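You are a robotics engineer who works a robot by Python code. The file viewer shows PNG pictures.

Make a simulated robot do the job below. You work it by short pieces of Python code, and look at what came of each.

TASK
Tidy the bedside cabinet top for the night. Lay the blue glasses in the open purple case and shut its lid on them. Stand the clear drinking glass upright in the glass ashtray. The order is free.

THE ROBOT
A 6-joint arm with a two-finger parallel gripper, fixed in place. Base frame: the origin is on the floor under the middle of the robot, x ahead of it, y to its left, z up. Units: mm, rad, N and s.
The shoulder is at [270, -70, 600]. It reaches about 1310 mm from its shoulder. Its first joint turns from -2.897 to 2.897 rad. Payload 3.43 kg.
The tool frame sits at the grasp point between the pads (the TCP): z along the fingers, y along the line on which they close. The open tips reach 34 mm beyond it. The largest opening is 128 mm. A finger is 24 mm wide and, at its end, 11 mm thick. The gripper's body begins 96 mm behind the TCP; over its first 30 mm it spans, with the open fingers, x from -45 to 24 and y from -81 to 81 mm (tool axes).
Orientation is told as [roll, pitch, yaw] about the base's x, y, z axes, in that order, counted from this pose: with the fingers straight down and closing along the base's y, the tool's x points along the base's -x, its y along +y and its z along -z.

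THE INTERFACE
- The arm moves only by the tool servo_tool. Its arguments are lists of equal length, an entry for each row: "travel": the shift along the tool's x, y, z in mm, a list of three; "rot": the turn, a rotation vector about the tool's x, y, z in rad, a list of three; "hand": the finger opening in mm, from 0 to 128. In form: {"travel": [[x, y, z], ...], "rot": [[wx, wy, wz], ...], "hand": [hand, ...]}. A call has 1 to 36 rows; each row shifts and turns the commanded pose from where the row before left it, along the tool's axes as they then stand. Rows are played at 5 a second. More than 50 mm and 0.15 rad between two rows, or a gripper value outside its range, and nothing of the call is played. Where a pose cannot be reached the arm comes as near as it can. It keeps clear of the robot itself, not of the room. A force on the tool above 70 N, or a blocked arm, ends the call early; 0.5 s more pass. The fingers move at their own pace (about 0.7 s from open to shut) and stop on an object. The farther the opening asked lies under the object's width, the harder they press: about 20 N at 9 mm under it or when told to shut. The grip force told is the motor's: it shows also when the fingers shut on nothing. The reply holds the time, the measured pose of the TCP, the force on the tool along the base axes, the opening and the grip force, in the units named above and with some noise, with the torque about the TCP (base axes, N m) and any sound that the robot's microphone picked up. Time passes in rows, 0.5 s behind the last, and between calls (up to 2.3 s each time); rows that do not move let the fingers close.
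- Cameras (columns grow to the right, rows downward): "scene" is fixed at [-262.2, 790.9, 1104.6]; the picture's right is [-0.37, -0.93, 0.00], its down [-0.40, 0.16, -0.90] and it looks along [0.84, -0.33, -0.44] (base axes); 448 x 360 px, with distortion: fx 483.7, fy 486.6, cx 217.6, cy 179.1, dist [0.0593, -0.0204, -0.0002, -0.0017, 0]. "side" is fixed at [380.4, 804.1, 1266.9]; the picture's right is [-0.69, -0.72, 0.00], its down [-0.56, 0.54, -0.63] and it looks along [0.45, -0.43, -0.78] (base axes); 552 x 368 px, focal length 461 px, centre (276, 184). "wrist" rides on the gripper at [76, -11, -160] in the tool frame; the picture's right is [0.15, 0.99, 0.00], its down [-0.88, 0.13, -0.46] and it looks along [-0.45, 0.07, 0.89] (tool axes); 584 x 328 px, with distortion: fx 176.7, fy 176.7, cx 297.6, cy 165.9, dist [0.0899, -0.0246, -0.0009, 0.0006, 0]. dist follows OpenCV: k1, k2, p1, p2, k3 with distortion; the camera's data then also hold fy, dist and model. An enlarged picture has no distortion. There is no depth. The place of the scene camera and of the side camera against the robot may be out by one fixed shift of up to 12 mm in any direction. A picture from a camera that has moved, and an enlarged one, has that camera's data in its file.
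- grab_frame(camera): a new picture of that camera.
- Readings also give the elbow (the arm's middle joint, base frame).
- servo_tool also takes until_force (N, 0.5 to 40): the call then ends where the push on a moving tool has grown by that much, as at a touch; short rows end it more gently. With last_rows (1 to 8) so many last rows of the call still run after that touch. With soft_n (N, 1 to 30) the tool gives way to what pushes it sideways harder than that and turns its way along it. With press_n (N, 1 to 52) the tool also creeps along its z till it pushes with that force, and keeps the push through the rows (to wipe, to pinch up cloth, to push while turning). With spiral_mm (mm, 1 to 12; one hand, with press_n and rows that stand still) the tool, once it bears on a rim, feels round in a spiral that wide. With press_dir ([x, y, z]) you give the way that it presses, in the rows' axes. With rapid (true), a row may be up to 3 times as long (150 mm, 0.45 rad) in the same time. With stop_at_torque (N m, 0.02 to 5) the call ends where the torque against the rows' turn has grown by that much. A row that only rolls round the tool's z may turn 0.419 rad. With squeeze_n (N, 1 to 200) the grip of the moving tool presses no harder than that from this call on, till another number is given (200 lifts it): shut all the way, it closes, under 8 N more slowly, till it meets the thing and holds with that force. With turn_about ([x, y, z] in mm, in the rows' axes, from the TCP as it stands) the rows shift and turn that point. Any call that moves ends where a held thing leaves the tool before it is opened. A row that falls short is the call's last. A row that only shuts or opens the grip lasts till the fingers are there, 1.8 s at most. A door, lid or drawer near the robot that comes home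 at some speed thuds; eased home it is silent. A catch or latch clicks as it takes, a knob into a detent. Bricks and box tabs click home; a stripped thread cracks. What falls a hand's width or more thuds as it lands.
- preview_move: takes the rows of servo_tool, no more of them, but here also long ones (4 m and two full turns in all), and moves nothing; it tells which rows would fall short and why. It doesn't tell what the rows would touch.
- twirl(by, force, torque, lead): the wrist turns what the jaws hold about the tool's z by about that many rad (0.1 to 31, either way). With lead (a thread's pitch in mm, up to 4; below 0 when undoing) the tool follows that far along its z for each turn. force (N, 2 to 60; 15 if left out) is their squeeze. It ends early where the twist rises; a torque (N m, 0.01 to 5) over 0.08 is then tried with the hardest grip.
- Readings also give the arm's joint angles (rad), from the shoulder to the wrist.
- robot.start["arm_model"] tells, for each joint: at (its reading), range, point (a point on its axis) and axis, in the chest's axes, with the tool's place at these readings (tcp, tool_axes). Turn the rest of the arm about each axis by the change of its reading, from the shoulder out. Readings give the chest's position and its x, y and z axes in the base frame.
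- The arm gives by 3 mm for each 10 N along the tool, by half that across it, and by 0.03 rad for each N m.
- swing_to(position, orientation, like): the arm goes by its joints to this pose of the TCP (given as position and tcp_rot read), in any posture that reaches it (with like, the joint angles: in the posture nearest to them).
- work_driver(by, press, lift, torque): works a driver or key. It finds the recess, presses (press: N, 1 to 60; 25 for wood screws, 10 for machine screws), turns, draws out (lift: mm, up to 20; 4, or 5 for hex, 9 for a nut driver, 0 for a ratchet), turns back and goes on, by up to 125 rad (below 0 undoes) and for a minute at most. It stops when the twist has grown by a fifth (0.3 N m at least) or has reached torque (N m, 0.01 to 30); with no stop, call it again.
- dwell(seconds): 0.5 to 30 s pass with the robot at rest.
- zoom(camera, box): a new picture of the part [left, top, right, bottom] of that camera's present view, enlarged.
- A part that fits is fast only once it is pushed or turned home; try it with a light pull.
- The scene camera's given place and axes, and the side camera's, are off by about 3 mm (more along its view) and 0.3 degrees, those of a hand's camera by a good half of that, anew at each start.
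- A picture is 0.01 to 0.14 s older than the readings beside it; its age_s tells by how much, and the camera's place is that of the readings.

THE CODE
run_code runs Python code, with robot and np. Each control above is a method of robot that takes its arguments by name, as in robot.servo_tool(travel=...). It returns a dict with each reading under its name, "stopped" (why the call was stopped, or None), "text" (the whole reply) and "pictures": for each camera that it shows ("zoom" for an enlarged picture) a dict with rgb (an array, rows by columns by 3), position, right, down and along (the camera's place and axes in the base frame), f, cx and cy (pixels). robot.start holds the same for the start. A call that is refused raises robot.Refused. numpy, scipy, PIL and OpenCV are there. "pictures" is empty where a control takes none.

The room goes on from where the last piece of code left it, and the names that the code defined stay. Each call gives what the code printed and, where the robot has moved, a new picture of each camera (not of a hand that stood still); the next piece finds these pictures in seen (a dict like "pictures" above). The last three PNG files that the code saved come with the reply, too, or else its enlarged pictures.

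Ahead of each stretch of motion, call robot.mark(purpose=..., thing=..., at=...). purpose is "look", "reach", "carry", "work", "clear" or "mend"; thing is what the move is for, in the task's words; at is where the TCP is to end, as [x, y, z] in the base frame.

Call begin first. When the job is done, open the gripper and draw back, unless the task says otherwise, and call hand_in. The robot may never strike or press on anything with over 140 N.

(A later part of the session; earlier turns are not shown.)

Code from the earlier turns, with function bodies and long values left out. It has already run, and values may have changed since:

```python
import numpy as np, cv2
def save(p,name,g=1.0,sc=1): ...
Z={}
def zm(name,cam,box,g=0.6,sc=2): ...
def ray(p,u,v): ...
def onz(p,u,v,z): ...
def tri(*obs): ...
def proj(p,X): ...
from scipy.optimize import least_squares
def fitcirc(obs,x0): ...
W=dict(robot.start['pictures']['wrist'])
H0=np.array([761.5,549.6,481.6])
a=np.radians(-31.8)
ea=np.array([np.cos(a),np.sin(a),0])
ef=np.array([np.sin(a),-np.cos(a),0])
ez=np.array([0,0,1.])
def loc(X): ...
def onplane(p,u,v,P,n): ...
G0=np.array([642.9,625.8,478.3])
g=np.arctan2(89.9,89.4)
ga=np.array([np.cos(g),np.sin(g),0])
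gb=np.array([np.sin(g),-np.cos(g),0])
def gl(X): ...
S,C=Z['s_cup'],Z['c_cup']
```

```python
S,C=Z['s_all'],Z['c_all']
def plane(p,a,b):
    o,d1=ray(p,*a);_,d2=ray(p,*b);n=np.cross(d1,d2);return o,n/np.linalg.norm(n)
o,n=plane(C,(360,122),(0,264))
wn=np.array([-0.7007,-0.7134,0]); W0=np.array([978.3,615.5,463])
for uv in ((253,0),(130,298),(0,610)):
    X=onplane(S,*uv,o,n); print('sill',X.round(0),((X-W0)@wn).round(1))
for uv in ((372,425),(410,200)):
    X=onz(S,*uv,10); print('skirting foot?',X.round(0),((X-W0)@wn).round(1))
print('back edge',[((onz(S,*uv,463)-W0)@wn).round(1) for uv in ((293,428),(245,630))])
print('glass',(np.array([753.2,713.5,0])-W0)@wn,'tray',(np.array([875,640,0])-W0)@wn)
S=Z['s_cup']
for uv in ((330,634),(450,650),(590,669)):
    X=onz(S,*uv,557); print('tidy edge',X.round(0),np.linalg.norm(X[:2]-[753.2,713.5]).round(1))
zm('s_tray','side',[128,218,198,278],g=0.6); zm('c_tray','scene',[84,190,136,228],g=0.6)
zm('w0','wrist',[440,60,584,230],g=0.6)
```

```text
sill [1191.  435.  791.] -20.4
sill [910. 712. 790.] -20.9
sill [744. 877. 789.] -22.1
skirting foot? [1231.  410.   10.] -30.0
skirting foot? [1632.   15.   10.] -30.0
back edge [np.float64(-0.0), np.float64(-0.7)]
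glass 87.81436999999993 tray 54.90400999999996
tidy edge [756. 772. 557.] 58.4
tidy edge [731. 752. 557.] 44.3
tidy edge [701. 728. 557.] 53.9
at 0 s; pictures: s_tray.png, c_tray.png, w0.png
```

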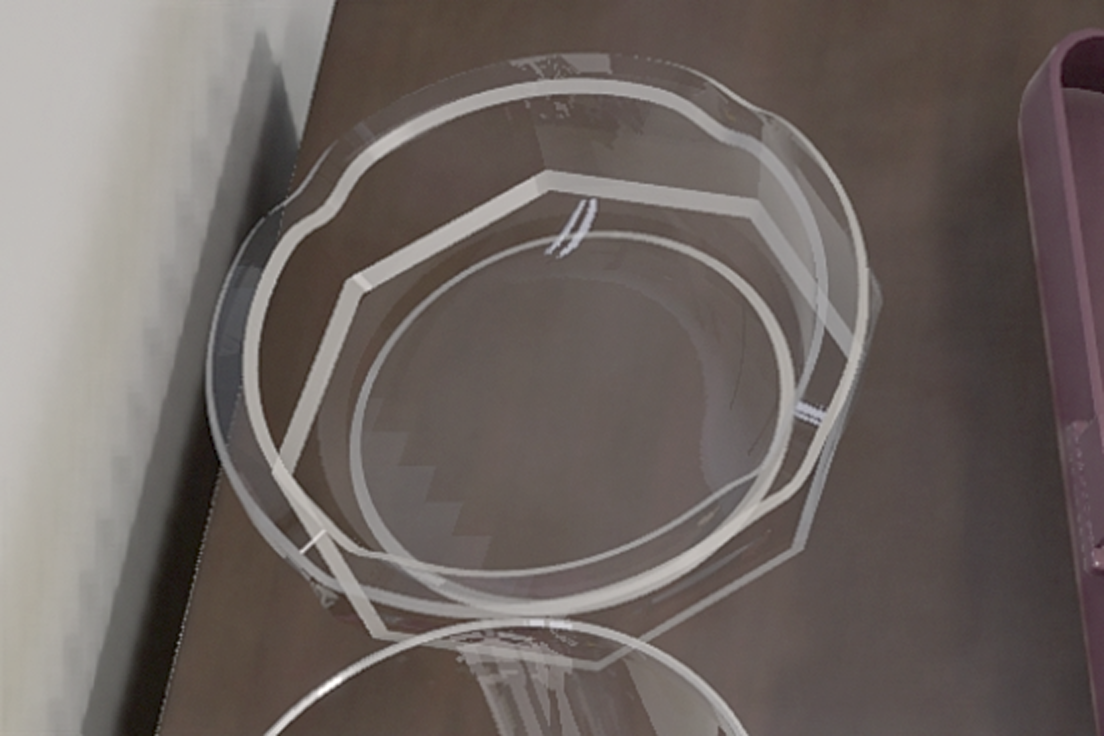

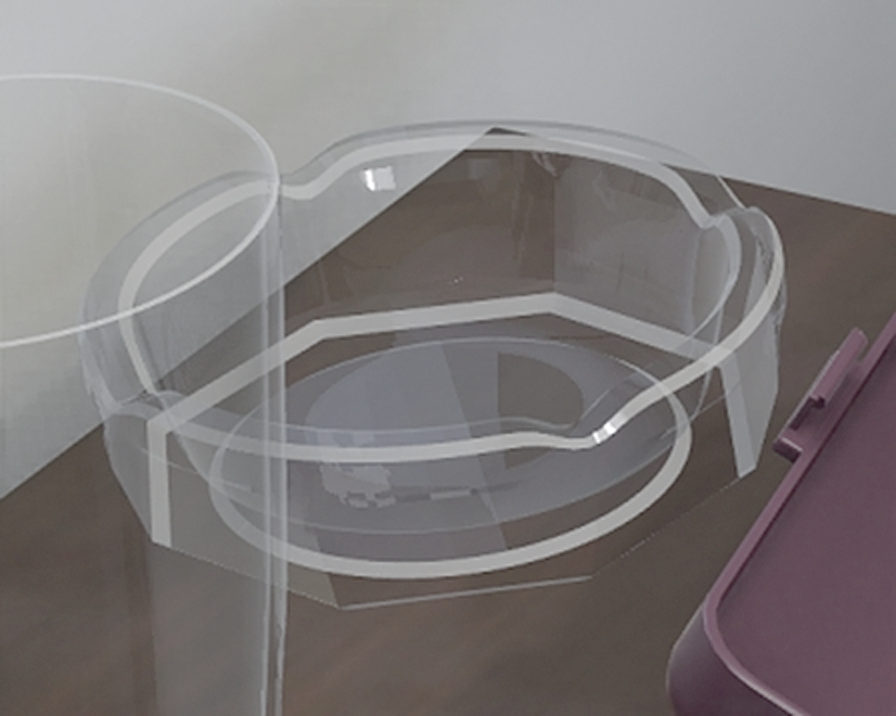

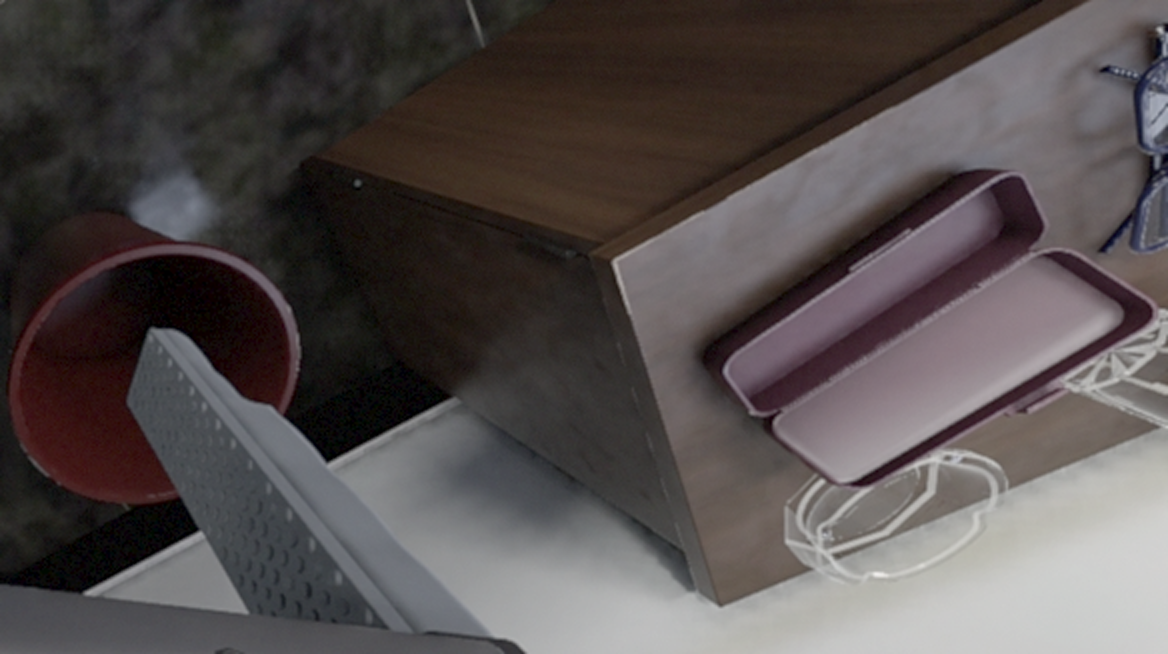

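```python
from scipy.spatial.transform import Rotation as Rot, Slerp
from scipy.interpolate import PchipInterpolator
S,C=Z['s_tray'],Z['c_tray']
oc=[onz(S,u,v,463) for u,v in ((548,172),(757,202),(882,298),(803,548),(598,668),(377,636),(275,470),(349,280))]
print('octagon',np.round(oc,0).tolist())
print('oct corners',tri((S,803,548),(C,592,577)),tri((S,598,668),(C,342,609)),tri((S,548,180),(C,553,302)),tri((S,357,285),(C,318,328)))
R0=np.diag([-1.,1,-1])
def RR(yaw,roll=0,pitch=0): return Rot.from_euler('xyz',[roll,pitch,yaw]).as_matrix()@R0
last=robot.start
def pose(r=None):
    r=r or last
    return np.array(r['position'],float),Rot.from_euler('xyz',r['tcp_rot']).as_matrix()@R0
def rows(P,Rs,Hs,start=None):
    p,R=start or pose(); T=[];Wv=[]
    for q,Q in zip(P,Rs):
        T.append((R.T@(np.array(q)-p)).tolist()); Wv.append(Rot.from_matrix(R.T@Q).as_rotvec().tolist()); p,R=np.array(q,float),Q
    return dict(travel=T,rot=Wv,hand=[float(h) for h in Hs])
def ease(n): 
    t=np.arange(1,n+1)/n; return 0.5*(t*t*(3-2*t))+0.5*(0.5-0.5*np.cos(np.pi*t))
def bez(ctrl,s):
    pts=[np.array(c,float) for c in ctrl]
    from math import comb
    n=len(pts)-1
    return sum(comb(n,i)*(1-s)**(n-i)*s**i*pts[i] for i in range(n+1))
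def curve(ctrl,Ra,Rb,ha,hb,n,r0=0.0,r1=0.9):
    ss=np.linspace(0,1,400); X=np.array([bez(ctrl,s) for s in ss]); L=np.r_[0,np.cumsum(np.linalg.norm(np.diff(X,axis=0),axis=1))]
    e=ease(n); P=[np.array([np.interp(f*L[-1],L,X[:,k]) for k in range(3)]) for f in e]
    t=np.clip((np.arange(1,n+1)/n-r0)/(r1-r0),0,1); t=t*t*(3-2*t)
    sl=Slerp([0,1],Rot.from_matrix([Ra,Rb]))
    return P,list(sl(t).as_matrix()),list(ha+(hb-ha)*t)
def show(r):
    print({k:r[k] for k in ('stopped','time_s','position','tcp_rot','ft_force','moment','gripper_width','grip_force')}); 
    t=r['text']; 
    for l in t.split('\n'):
        if not l.startswith(('time_s','position','tcp_rot','ft_force','moment','gripper_w','grip_f','chest','elbow')): print('  ',l)
def go(rw,**k):
    global last
    r=robot.servo_tool(**rw,**k); last=r; show(r); return r
OFF=np.array([1.5,3.5,-10])
tgt=G0+8.5*gb+OFF; tgt[2]=535
p,R=pose()
P,Rs,Hs=curve([p,[700,330,700],[tgt[0],tgt[1],690],tgt],R,RR(g),128,52,26)
rw=rows(P,Rs,Hs); print(np.max(np.linalg.norm(rw['travel'],axis=1)),np.max(np.linalg.norm(rw['rot'],axis=1)))
print(robot.preview_move(**rw)['text'])
print(np.round(P).tolist())
```

```text
octagon [[917.0, 616.0, 463.0], [888.0, 594.0, 463.0], [858.0, 590.0, 463.0], [830.0, 628.0, 463.0], [835.0, 664.0, 463.0], [863.0, 686.0, 463.0], [900.0, 681.0, 463.0], [922.0, 652.0, 463.0]]
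oct corners (array([829.3, 627.7, 463.4]), [0.2, 0.2]) (array([834.5, 663.7, 463. ]), [0.3, 0.3]) (array([915.4, 616.7, 463.2]), [0.5, 0.5]) (array([919.7, 652.1, 463.9]), [0.0, 0.0])
42.898132933653635 0.05047931084472429
every row is in reach
[[768.0, -23.0, 703.0], [767.0, -14.0, 703.0], [764.0, -1.0, 703.0], [761.0, 18.0, 703.0], [756.0, 41.0, 703.0], [751.0, 68.0, 702.0], [745.0, 98.0, 702.0], [739.0, 132.0, 701.0], [732.0, 169.0, 700.0], [725.0, 208.0, 698.0], [717.0, 248.0, 696.0], [710.0, 290.0, 694.0], [702.0, 332.0, 690.0], [694.0, 374.0, 685.0], [687.0, 415.0, 679.0], [680.0, 455.0, 671.0], [673.0, 493.0, 662.0], [667.0, 527.0, 650.0], [662.0, 558.0, 635.0], [657.0, 584.0, 617.0], [654.0, 603.0, 598.0], [652.0, 615.0, 578.0], [651.0, 621.0, 560.0], [651.0, 623.0, 546.0], [650.0, 623.0, 538.0], [650.0, 623.0, 535.0]]
at 0 s; pictures: scene, wrist, side
```

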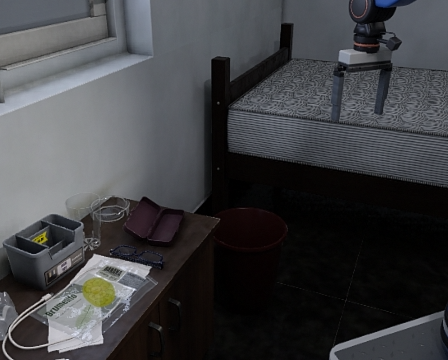

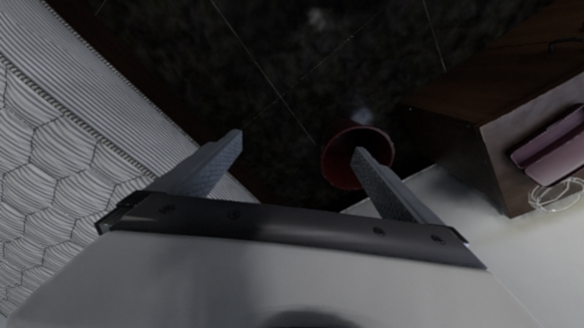

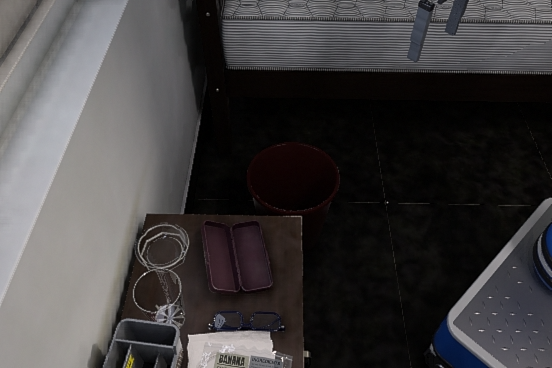

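```python
robot.mark(purpose='reach',thing='blue glasses',at=[float(tgt[0]),float(tgt[1]),494.5])
r=go(rw)
zm('s1','side',[200,270,296,354]); zm('c1','scene',[100,215,180,285]); zm('w1','wrist',[220,80,380,200])
```

```text
{'stopped': None, 'time_s': 6.3, 'position': [649.3, 622.3, 538.8], 'tcp_rot': [0.0, 0.001, 0.787], 'ft_force': [0.0, 0.3, 0.7], 'moment': [-0.01, -0.02, 0.0], 'gripper_width': 52.5, 'grip_force': 0.1}
   joint angles: [-1.07, 0.614, 0.0, 1.583, -0.002, 0.942, 0.283]
   joints allow a turn about the tool's z of: [2.618, -3.142]
at 6 s; pictures: scene, wrist, side, s1.png, c1.png, w1.png
```

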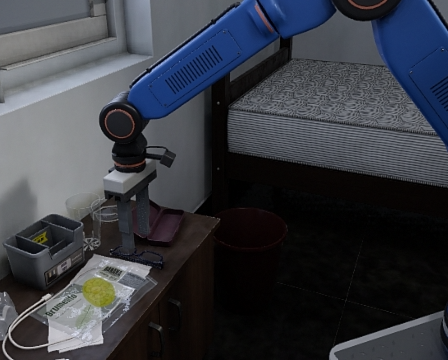

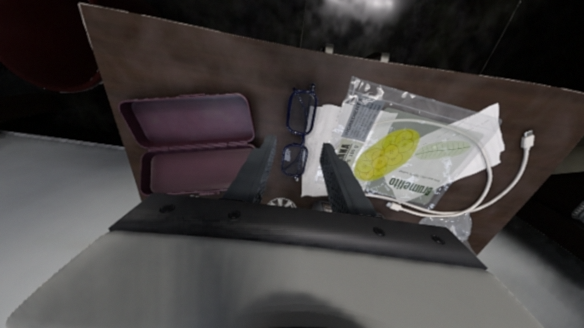

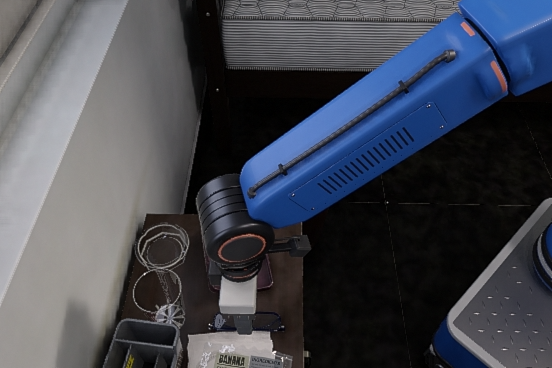

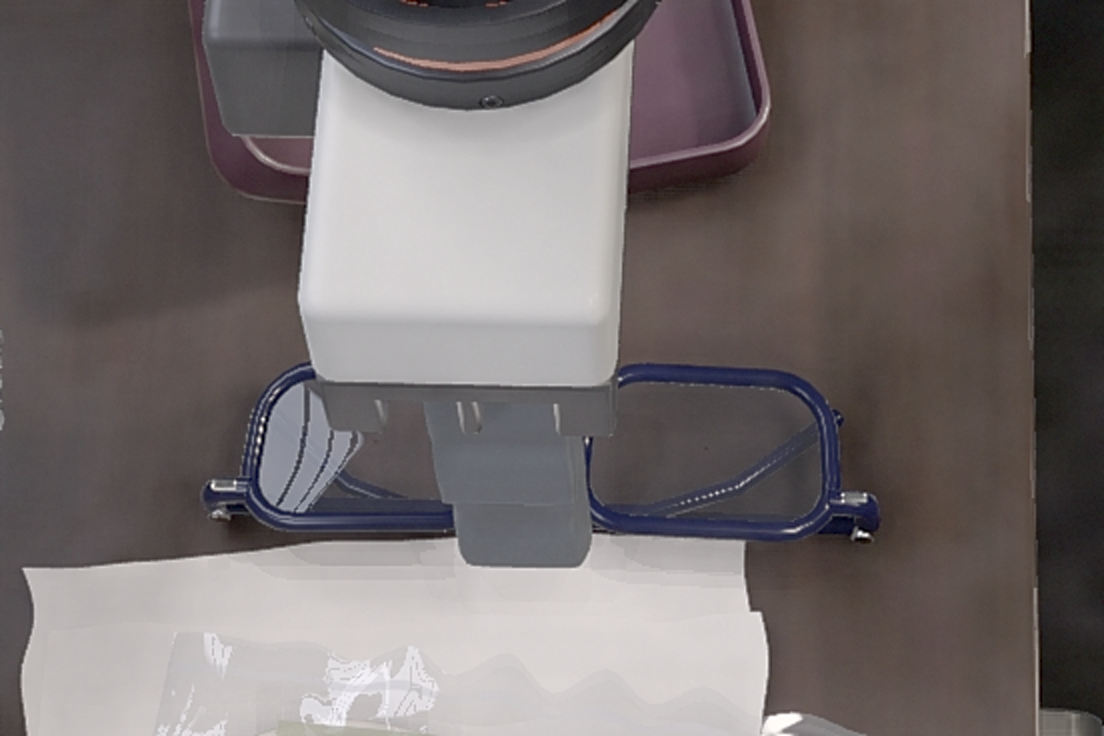

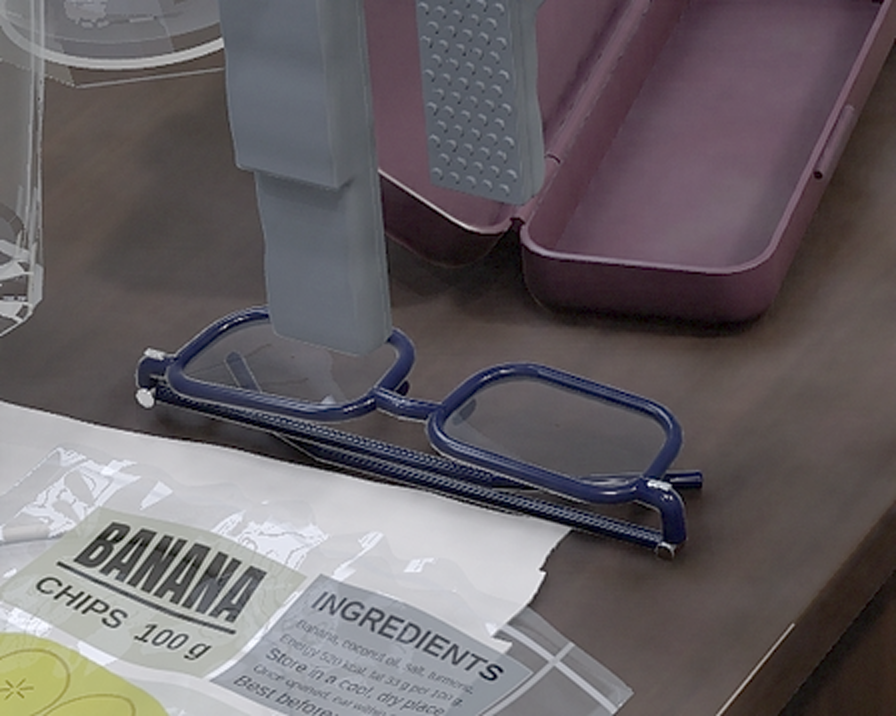

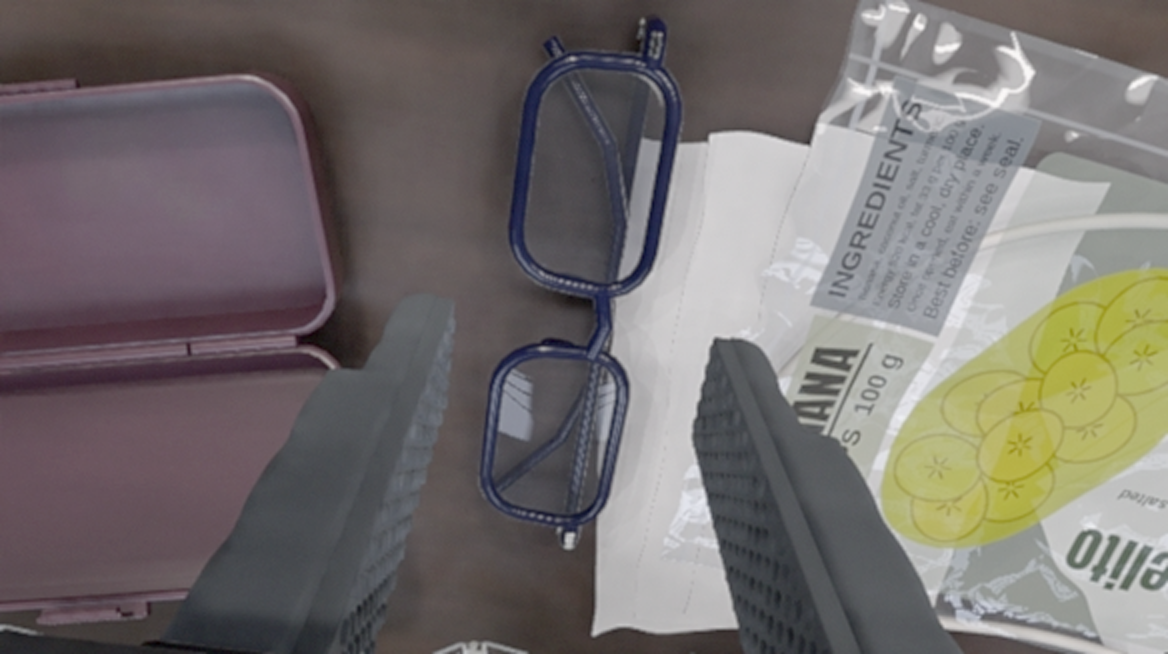

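```python
S,C,Wz=Z['s1'],Z['c1'],Z['w1']
p,R=pose()
print('cam',Wz['position'],'tcp from cam',Wz['position']-R@np.array([76,-11,-160]), robot.start['pictures']['wrist']['position']-R0@np.array([76,-11,-160]))
def tool(X): return (R.T@(np.array(X)-p)).round(1)
a=tri((S,466,565),(C,274,333)); b=tri((S,581,568),(C,358,354)); print(a,b,tool(a[0]),tool(b[0]))
# far finger inner tip corners
for x in (-12,12): print('pred far inner',proj(C,p+R@np.array([x,-26.2,34])-OFF).round(0),'obs (431,185),(516,204)')
for x in (-12,12): print('pred near outer',proj(C,p+R@np.array([x,37.2,34])-OFF).round(0),proj(S,p+R@np.array([x,37.2,34])-OFF).round(0))
for n,X in (('Lplate',[687.6,670.8,478.1]),('Rplate',[598.2,580.9,478.5]),('bridge',[643.1,625.3,481]),('tipR',[616.5,566.9,463.8]),('knuckle',[729,569.7,481.6]),('hinge end',[706.1,584,480.8]),('catch near',[705.2,511.2,477.4])):
    print(n,proj(Wz,np.array(X)+OFF).round(0))
for n,X,uv in (('Lplate',[687.6,670.8,478.1],(570,538)),('Rplate',[598.2,580.9,478.5],(656,45)),('bridge',[643.1,625.3,481],(605,328)),('knuckle',[729,569.7,481.6],(188,348)),('hinge end',[706.1,584,480.8],(297,339))):
    print(n,(onz(Wz,*uv,X[2]-10)-X).round(1),(onz(Wz,*uv,X[2]-8)-X).round(1))
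print('finger tips wrist pred',proj(Wz,[p+R@np.array([x,y,34]) for x in (12,-12) for y in (-26.2,26.2)]).round(0))
```

```text
cam [601.9 560.  698.1] tcp from cam [647.65035708 621.47848947 538.02408001] [767.7 -27.1 703.4]
(array([629. , 653.6, 515.8]), [0.4, 0.4]) (array([613.3, 638.9, 516.9]), [0.0, 0.0]) [-7.9 36.5 23. ] [13.6 37.2 21.9]
pred far inner [[431. 186.]] obs (431,185),(516,204)
pred far inner [[526. 209.]] obs (431,185),(516,204)
pred near outer [[272. 335.]] [[465. 562.]]
pred near outer [[370. 361.]] [[592. 565.]]
Lplate [[565. 551.]]
Rplate [[648.  62.]]
bridge [[600. 338.]]
tipR [[544.  54.]]
knuckle [[185. 363.]]
hinge end [[294. 354.]]
catch near [[72. 97.]]
Lplate [ -2.3   0.9 -10. ] [-3.  -0.1 -8. ]
Rplate [ -1.7   1.8 -10. ] [-1.7  1.6 -8. ]
bridge [ -1.    2.2 -10. ] [-1.4  1.6 -8. ]
knuckle [ -1.8   1.2 -10. ] [-3.   1.1 -8. ]
hinge end [ -1.7   1.1 -10. ] [-2.6  0.9 -8. ]
finger tips wrist pred [[450. 309.]
 [700. 345.]
 [440. 415.]
 [678. 447.]]
at 6 s; pictures: none, as the robot has not moved
```

```python
OFF=np.array([1.2,1.9,-10.5])
tgt=G0+8.5*gb+OFF; tgt[2]=494
p,R=pose()
P,Rs,Hs=curve([p,[tgt[0],tgt[1],520],tgt],R,RR(g),52,48,6)
r=go(rows(P,Rs,Hs),squeeze_n=8)
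if abs(r['position'][2]-494)<2.5 and r['stopped'] is None:
    r=go(dict(travel=[[0,0,0]],rot=[[0,0,0]],hand=[0]),squeeze_n=8)
zm('s1','side',[200,270,296,354]); zm('c1','scene',[100,225,170,285]); zm('w1','wrist',[220,80,380,200])
```

```text
{'stopped': None, 'time_s': 8.1, 'position': [649.7, 622.5, 491.2], 'tcp_rot': [0.004, 0.0, 0.787], 'ft_force': [-0.3, -0.4, -0.6], 'moment': [-0.02, 0.02, -0.01], 'gripper_width': 47.6, 'grip_force': 0.0}
   joint angles: [-1.068, 0.658, 0.0, 1.613, 0.002, 0.867, 0.279]
   joints allow a turn about the tool's z of: [2.618, -3.142]
at 8 s; pictures: scene, wrist, side, s1.png, c1.png, w1.png
```

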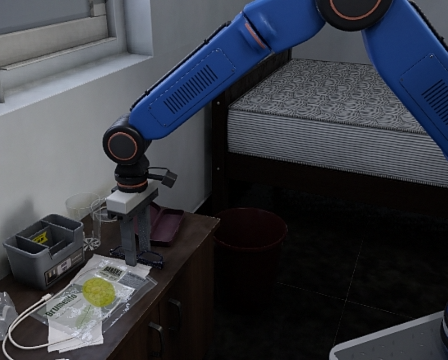

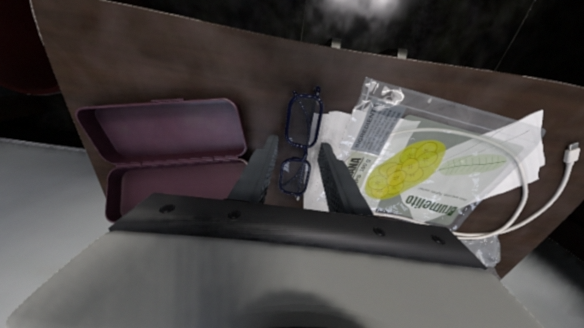

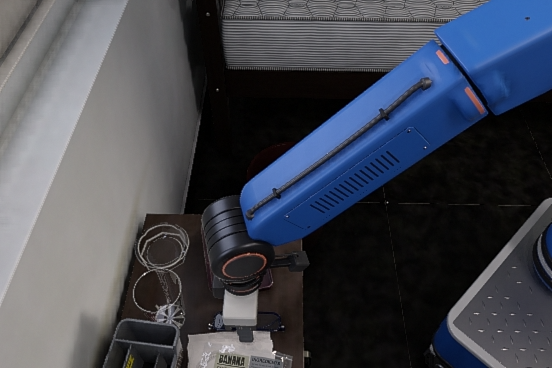

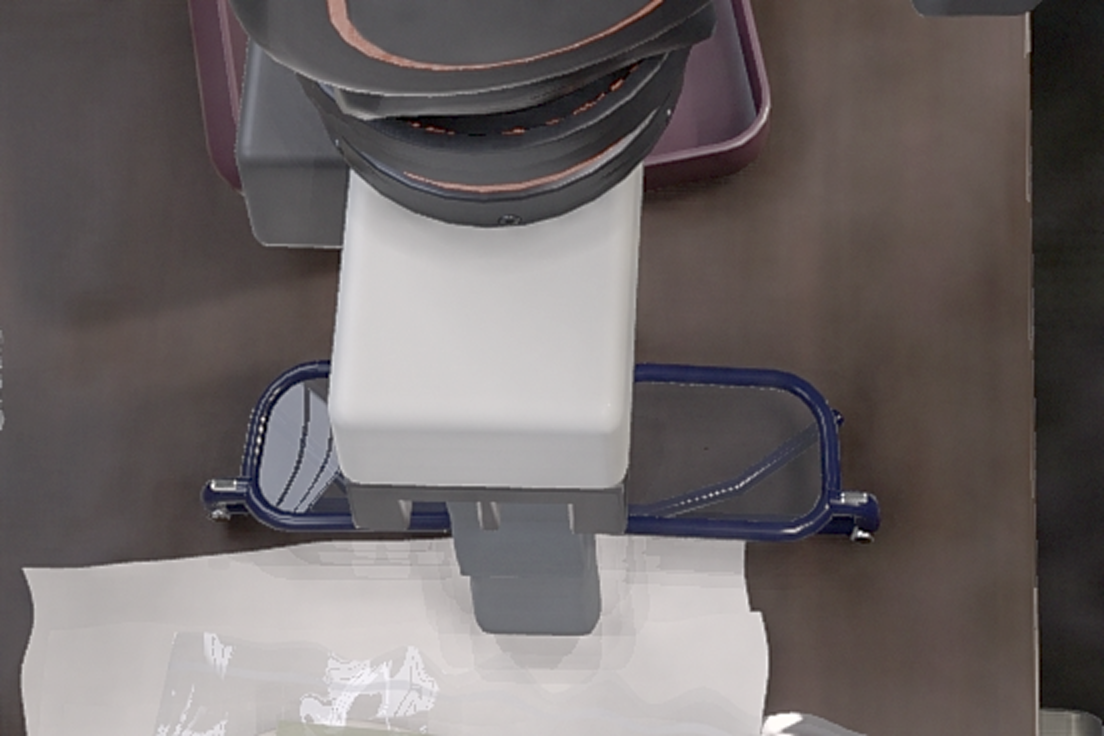

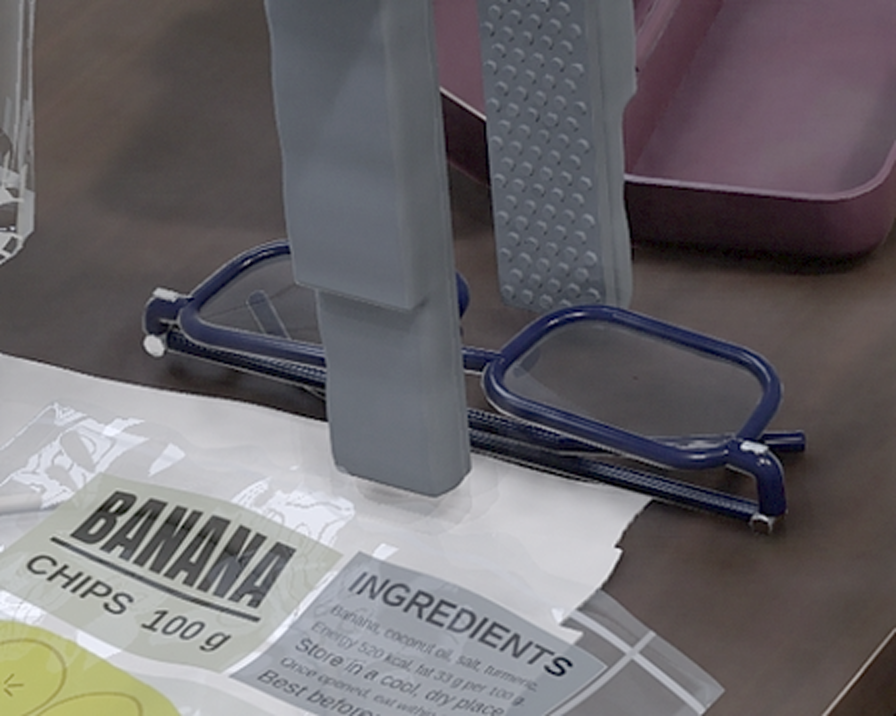

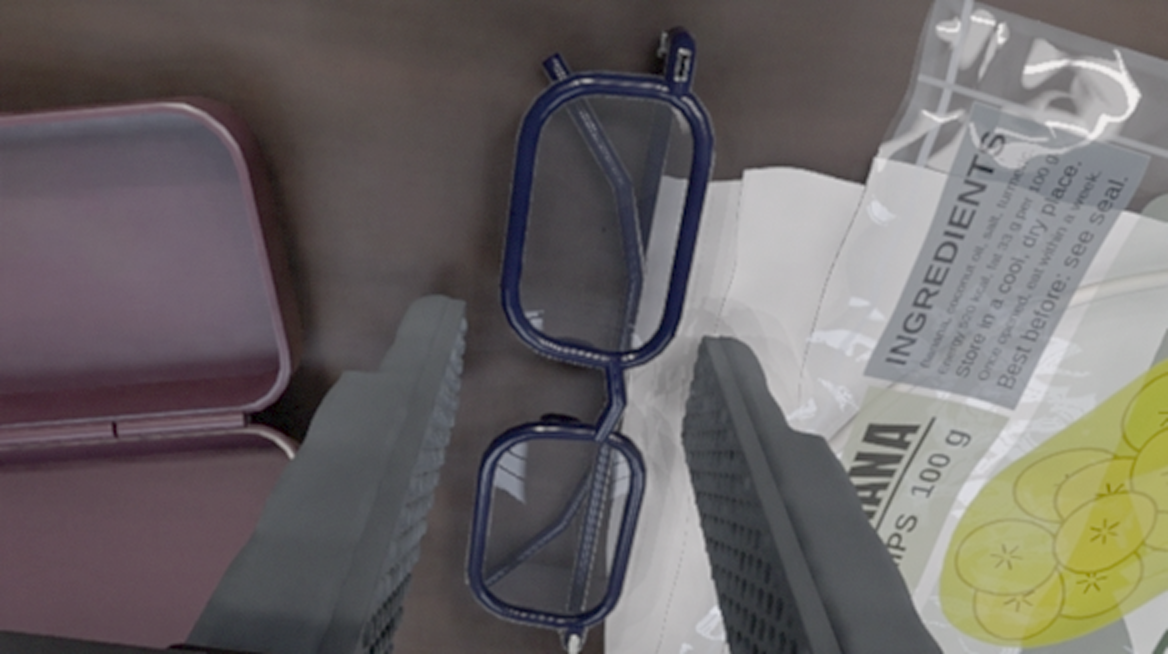

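```python
r=go(dict(travel=[[0,0,0]],rot=[[0,0,0]],hand=[0]),squeeze_n=8)
zm('s1','side',[200,270,296,354]); zm('c1','scene',[100,225,170,285]); zm('w1','wrist',[220,80,380,200])
```

```text
{'stopped': None, 'time_s': 9.7, 'position': [649.8, 622.5, 491.0], 'tcp_rot': [-0.003, 0.002, 0.787], 'ft_force': [0.4, 0.6, 0.8], 'moment': [0.01, -0.05, -0.01], 'gripper_width': 26.7, 'grip_force': 7.6}
   mean force: [-0.22, -0.08, -0.04]
   joint angles: [-1.07, 0.66, 0.0, 1.609, -0.003, 0.873, 0.284]
   joints allow a turn about the tool's z of: [2.618, -3.142]
at 10 s; pictures: scene, wrist, side, s1.png, c1.png, w1.png
```

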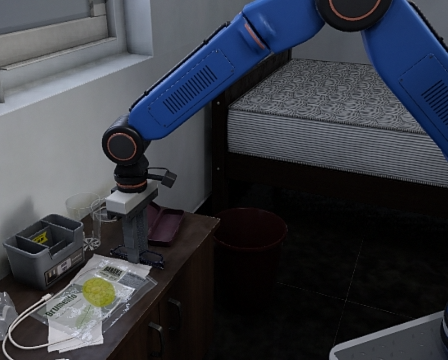

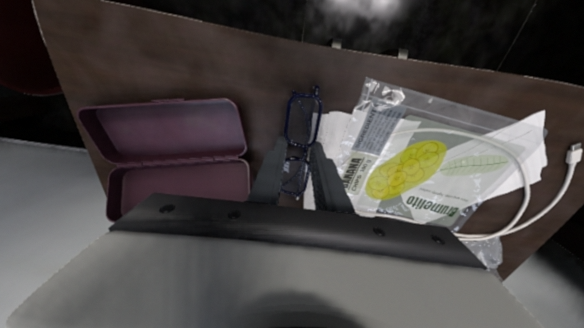

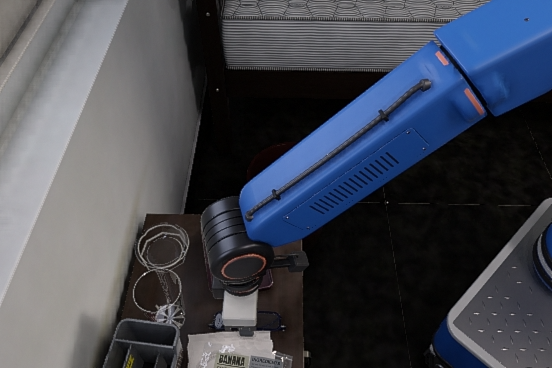

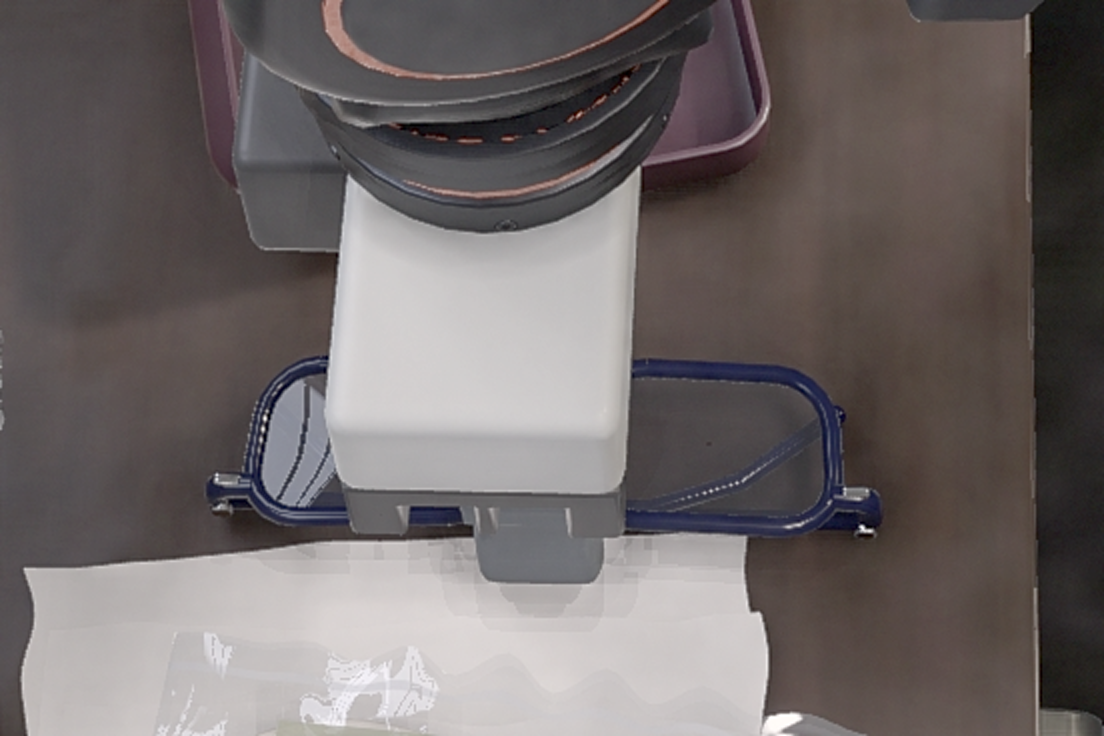

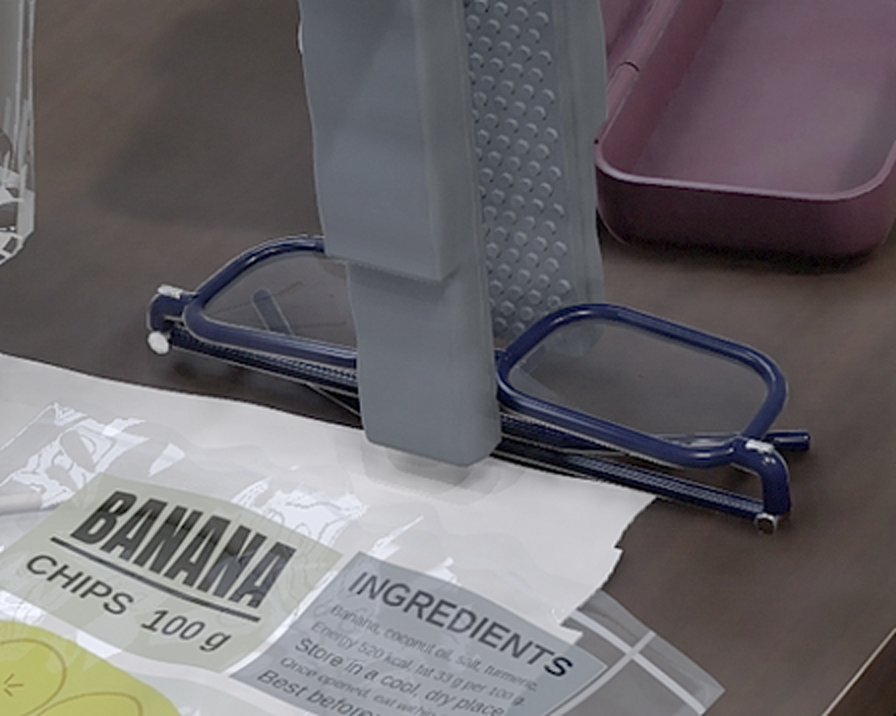

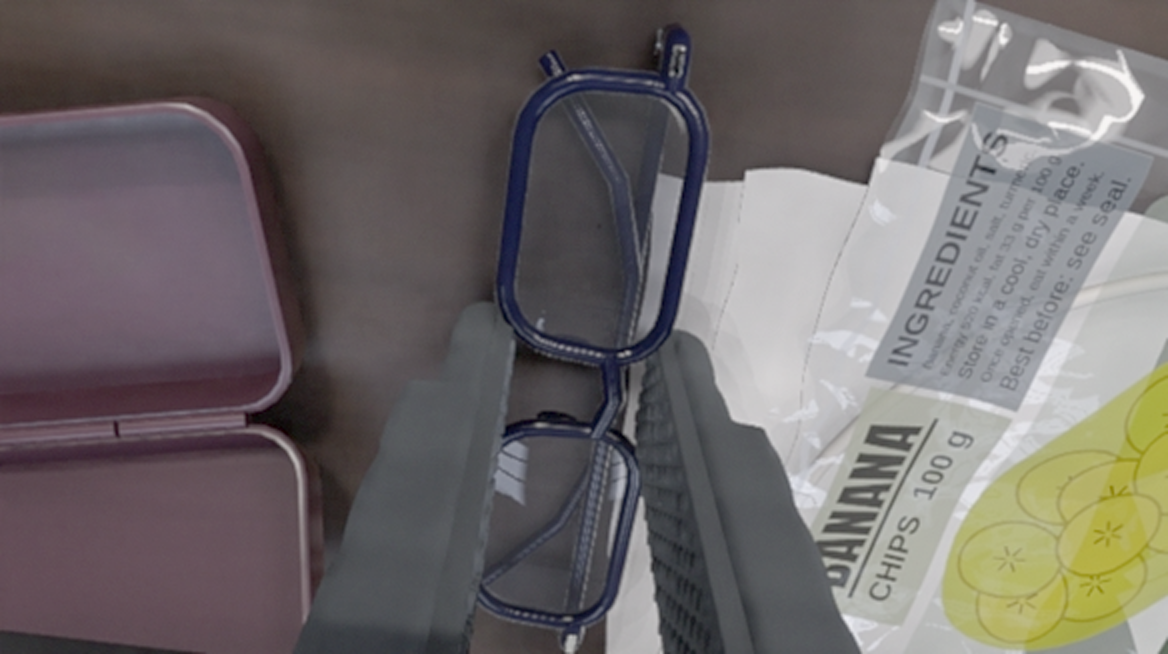

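```python
CC=H0-1.5*ea+31.3*ef+OFF; ca=np.radians(-31.7)
p,R=pose(); R=RR(0.787)
tgt=np.array([CC[0],CC[1],526])
robot.mark(purpose='carry',thing='blue glasses into the purple case',at=[float(CC[0]),float(CC[1]),493.])
P,Rs,Hs=curve([p,[p[0],p[1],600],[tgt[0],tgt[1],610],tgt],R,RR(ca),0,0,22,r0=0.2,r1=0.93)
rw=rows(P,Rs,Hs,start=(p,R)); print(np.max(np.linalg.norm(rw['travel'],axis=1)),np.max(np.linalg.norm(rw['rot'],axis=1)))
r=go(rw); cmd=(tgt,RR(ca))
zm('s1','side',[190,212,300,300]); zm('c1','scene',[112,180,196,254]); zm('w1','wrist',[220,80,380,200])
```

```text
15.550445765834633 0.1250095326937115
{'stopped': None, 'time_s': 14.5, 'position': [746.5, 525.3, 528.5], 'tcp_rot': [-0.003, 0.001, -0.551], 'ft_force': [-0.1, -0.2, -0.5], 'moment': [0.02, 0.01, 0.02], 'gripper_width': 26.9, 'grip_force': 7.2}
   joint angles: [-0.897, 0.586, 0.0, 1.662, 0.0, 0.892, 1.447]
   joints allow a turn about the tool's z of: [1.571, -4.363]
at 14 s; pictures: scene, wrist, side, s1.png, c1.png, w1.png
```

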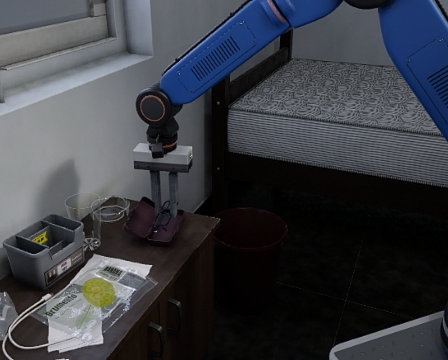

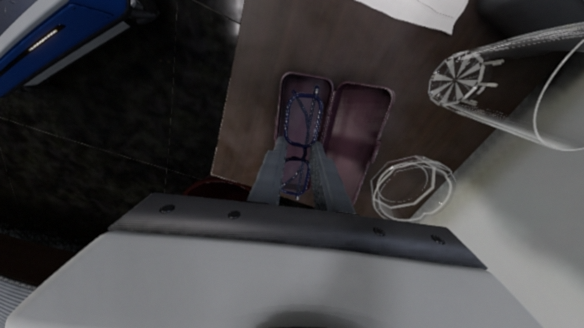

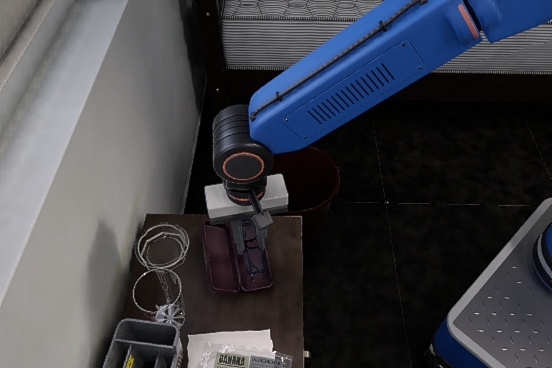

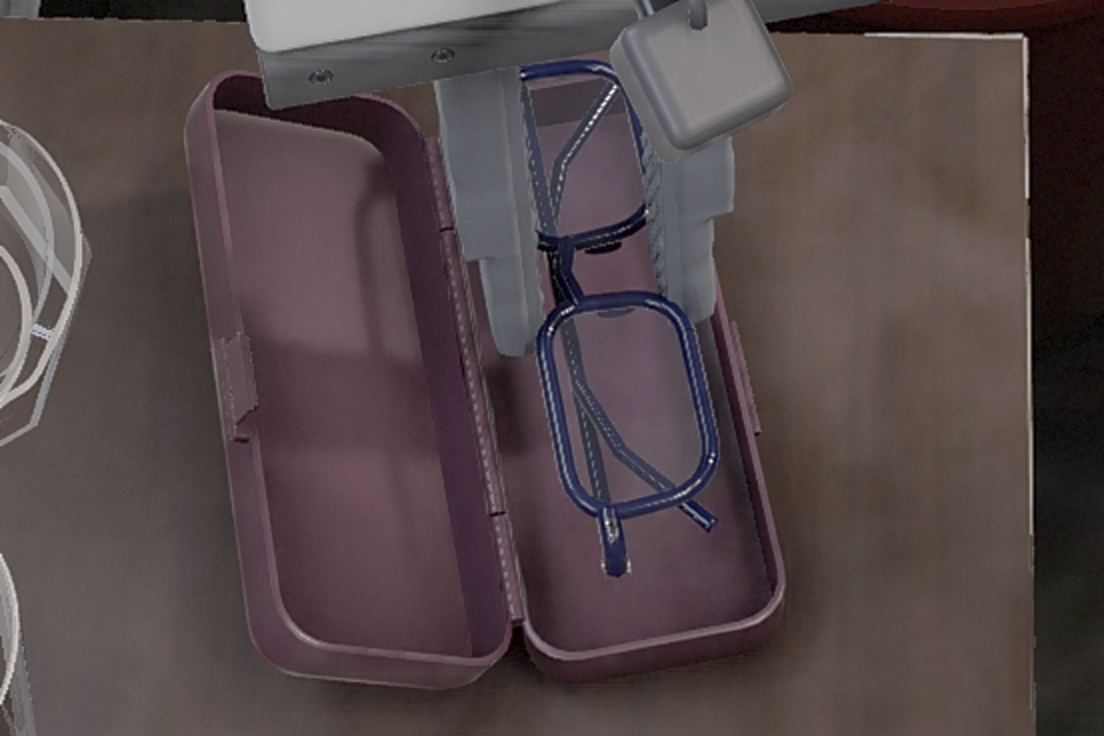

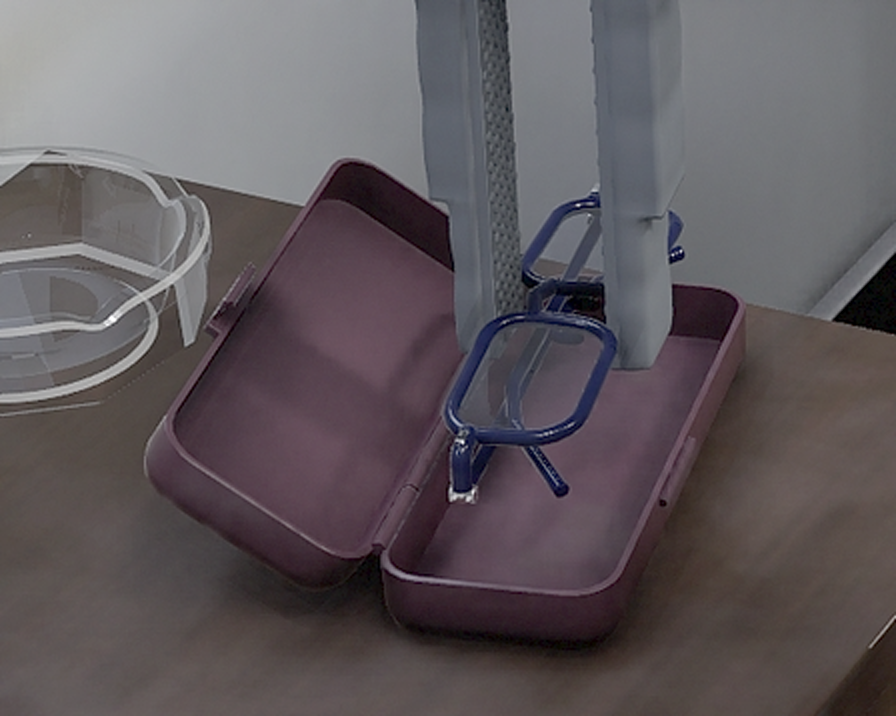

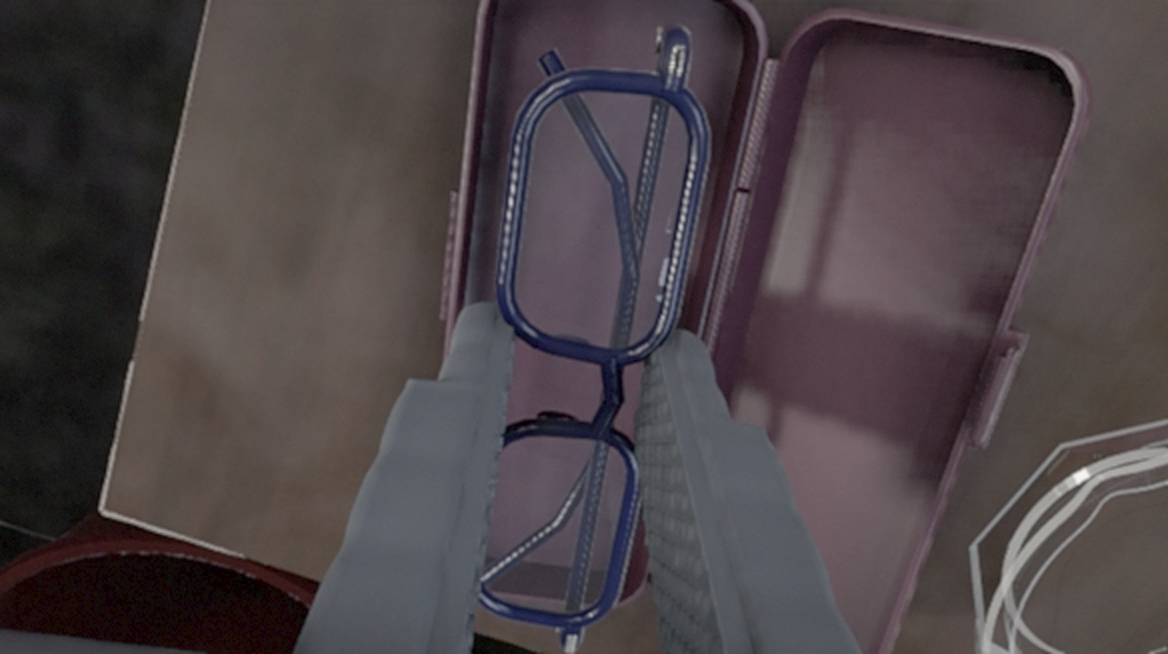

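```python
S,C,Wz=Z['s1'],Z['c1'],Z['w1']
def loc(X): X=np.array(X)-H0; return np.array([X@ea,X@ef,X[2]+H0[2]]).round(1)
for n,a,b in (('plate',(612,527),(463,440)),('tip',(713,526),(563,490)),('hinge',(617,570),(462,495)),('bridge',(568,273),(533,297)),('front finger outer near corner',(712,316),(652,367)),('front step',(733,211),(665,217)),('rear step',(463,260),(428,199))):
    X,e=tri((S,*a),(C,*b)); print(n,loc(X),e)
p,R=pose(); print('tcp in case frame',loc(p-OFF), 'cmd',loc(cmd[0]-OFF))
# wrist: compare case rim to glasses in the same camera
print('wrist rim',[loc(onz(Wz,u,v,471.1)-OFF).tolist() for u,v in ((476,60),(458,290),(757,90),(735,220),(712,320),(743,189))])
print('wrist glasses',[loc(onz(Wz,u,v,505.5)-OFF).tolist() for u,v in ((513,200),(693,200),(676,65),(571,640))])
```

```text
plate [-63.3  22.9 512.9] [0.3, 0.3]
tip [-60.2  45.8 499.1] [0.7, 0.7]
hinge [-66.7  22.9 499.5] [0.3, 0.3]
bridge [ -2.   23.6 518.2] [0.1, 0.1]
front finger outer near corner [-11.7  55.3 506.2] [1.1, 1.1]
front step [-12.3  60.6 549.7] [0.9, 0.9]
rear step [-12.8   0.8 549.6] [0.6, 0.6]
tcp in case frame [  0.   30.8 539. ] cmd [ -1.5  31.3 536.5]
wrist rim [[-56.4, 60.1, 481.6], [-7.4, 59.0, 481.6], [-59.5, 1.7, 481.6], [-32.5, 0.2, 481.6], [-9.2, 0.2, 481.6], [-39.3, -0.0, 481.6]]
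wrist glasses [[-36.8, 48.1, 516.0], [-41.9, 15.4, 516.0], [-64.0, 23.0, 516.0], [60.4, 22.5, 516.0]]
at 14 s; pictures: none, as the robot has not moved
```

```python
def mv(P,Rs,Hs,**k):
    global cmd
    rw=rows(P,Rs,Hs,start=cmd); r=go(rw,**k)
    cmd=(np.array(P[-1],float),Rs[-1]) if r['stopped'] is None else pose(r)
    return r
p,R=cmd
tgt=np.array([p[0],p[1],492.5])
zs=[521,516,511,506,501.5,497.5,494.8,493.2,492.5]
r=mv([np.array([p[0],p[1],z]) for z in zs],[R]*len(zs),[0]*len(zs),until_force=2.5)
zm('s1','side',[190,212,300,300]); zm('c1','scene',[112,180,196,254]); zm('w1','wrist',[220,80,380,200])
```

```text
{'stopped': "stopped in row 9: the force on the tool changed by as much as was asked; the commanded pose now lies on the row's line, as far along as the tool got", 'time_s': 16.8, 'position': [746.2, 527.5, 494.6], 'tcp_rot': [-0.003, 0.001, -0.551], 'ft_force': [0.5, -0.7, 2.3], 'moment': [-0.02, -0.02, 0.02], 'gripper_width': 26.9, 'grip_force': 6.8}
   joint angles: [-0.899, 0.618, 0.0, 1.681, 0.002, 0.841, 1.447]
   joints allow a turn about the tool's z of: [1.571, -4.363]
   stopped in row 9: the force on the tool changed by as much as was asked; the commanded pose now lies on the row's line, as far along as the tool got
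at 17 s; pictures: scene, wrist, side, s1.png, c1.png, w1.png
```

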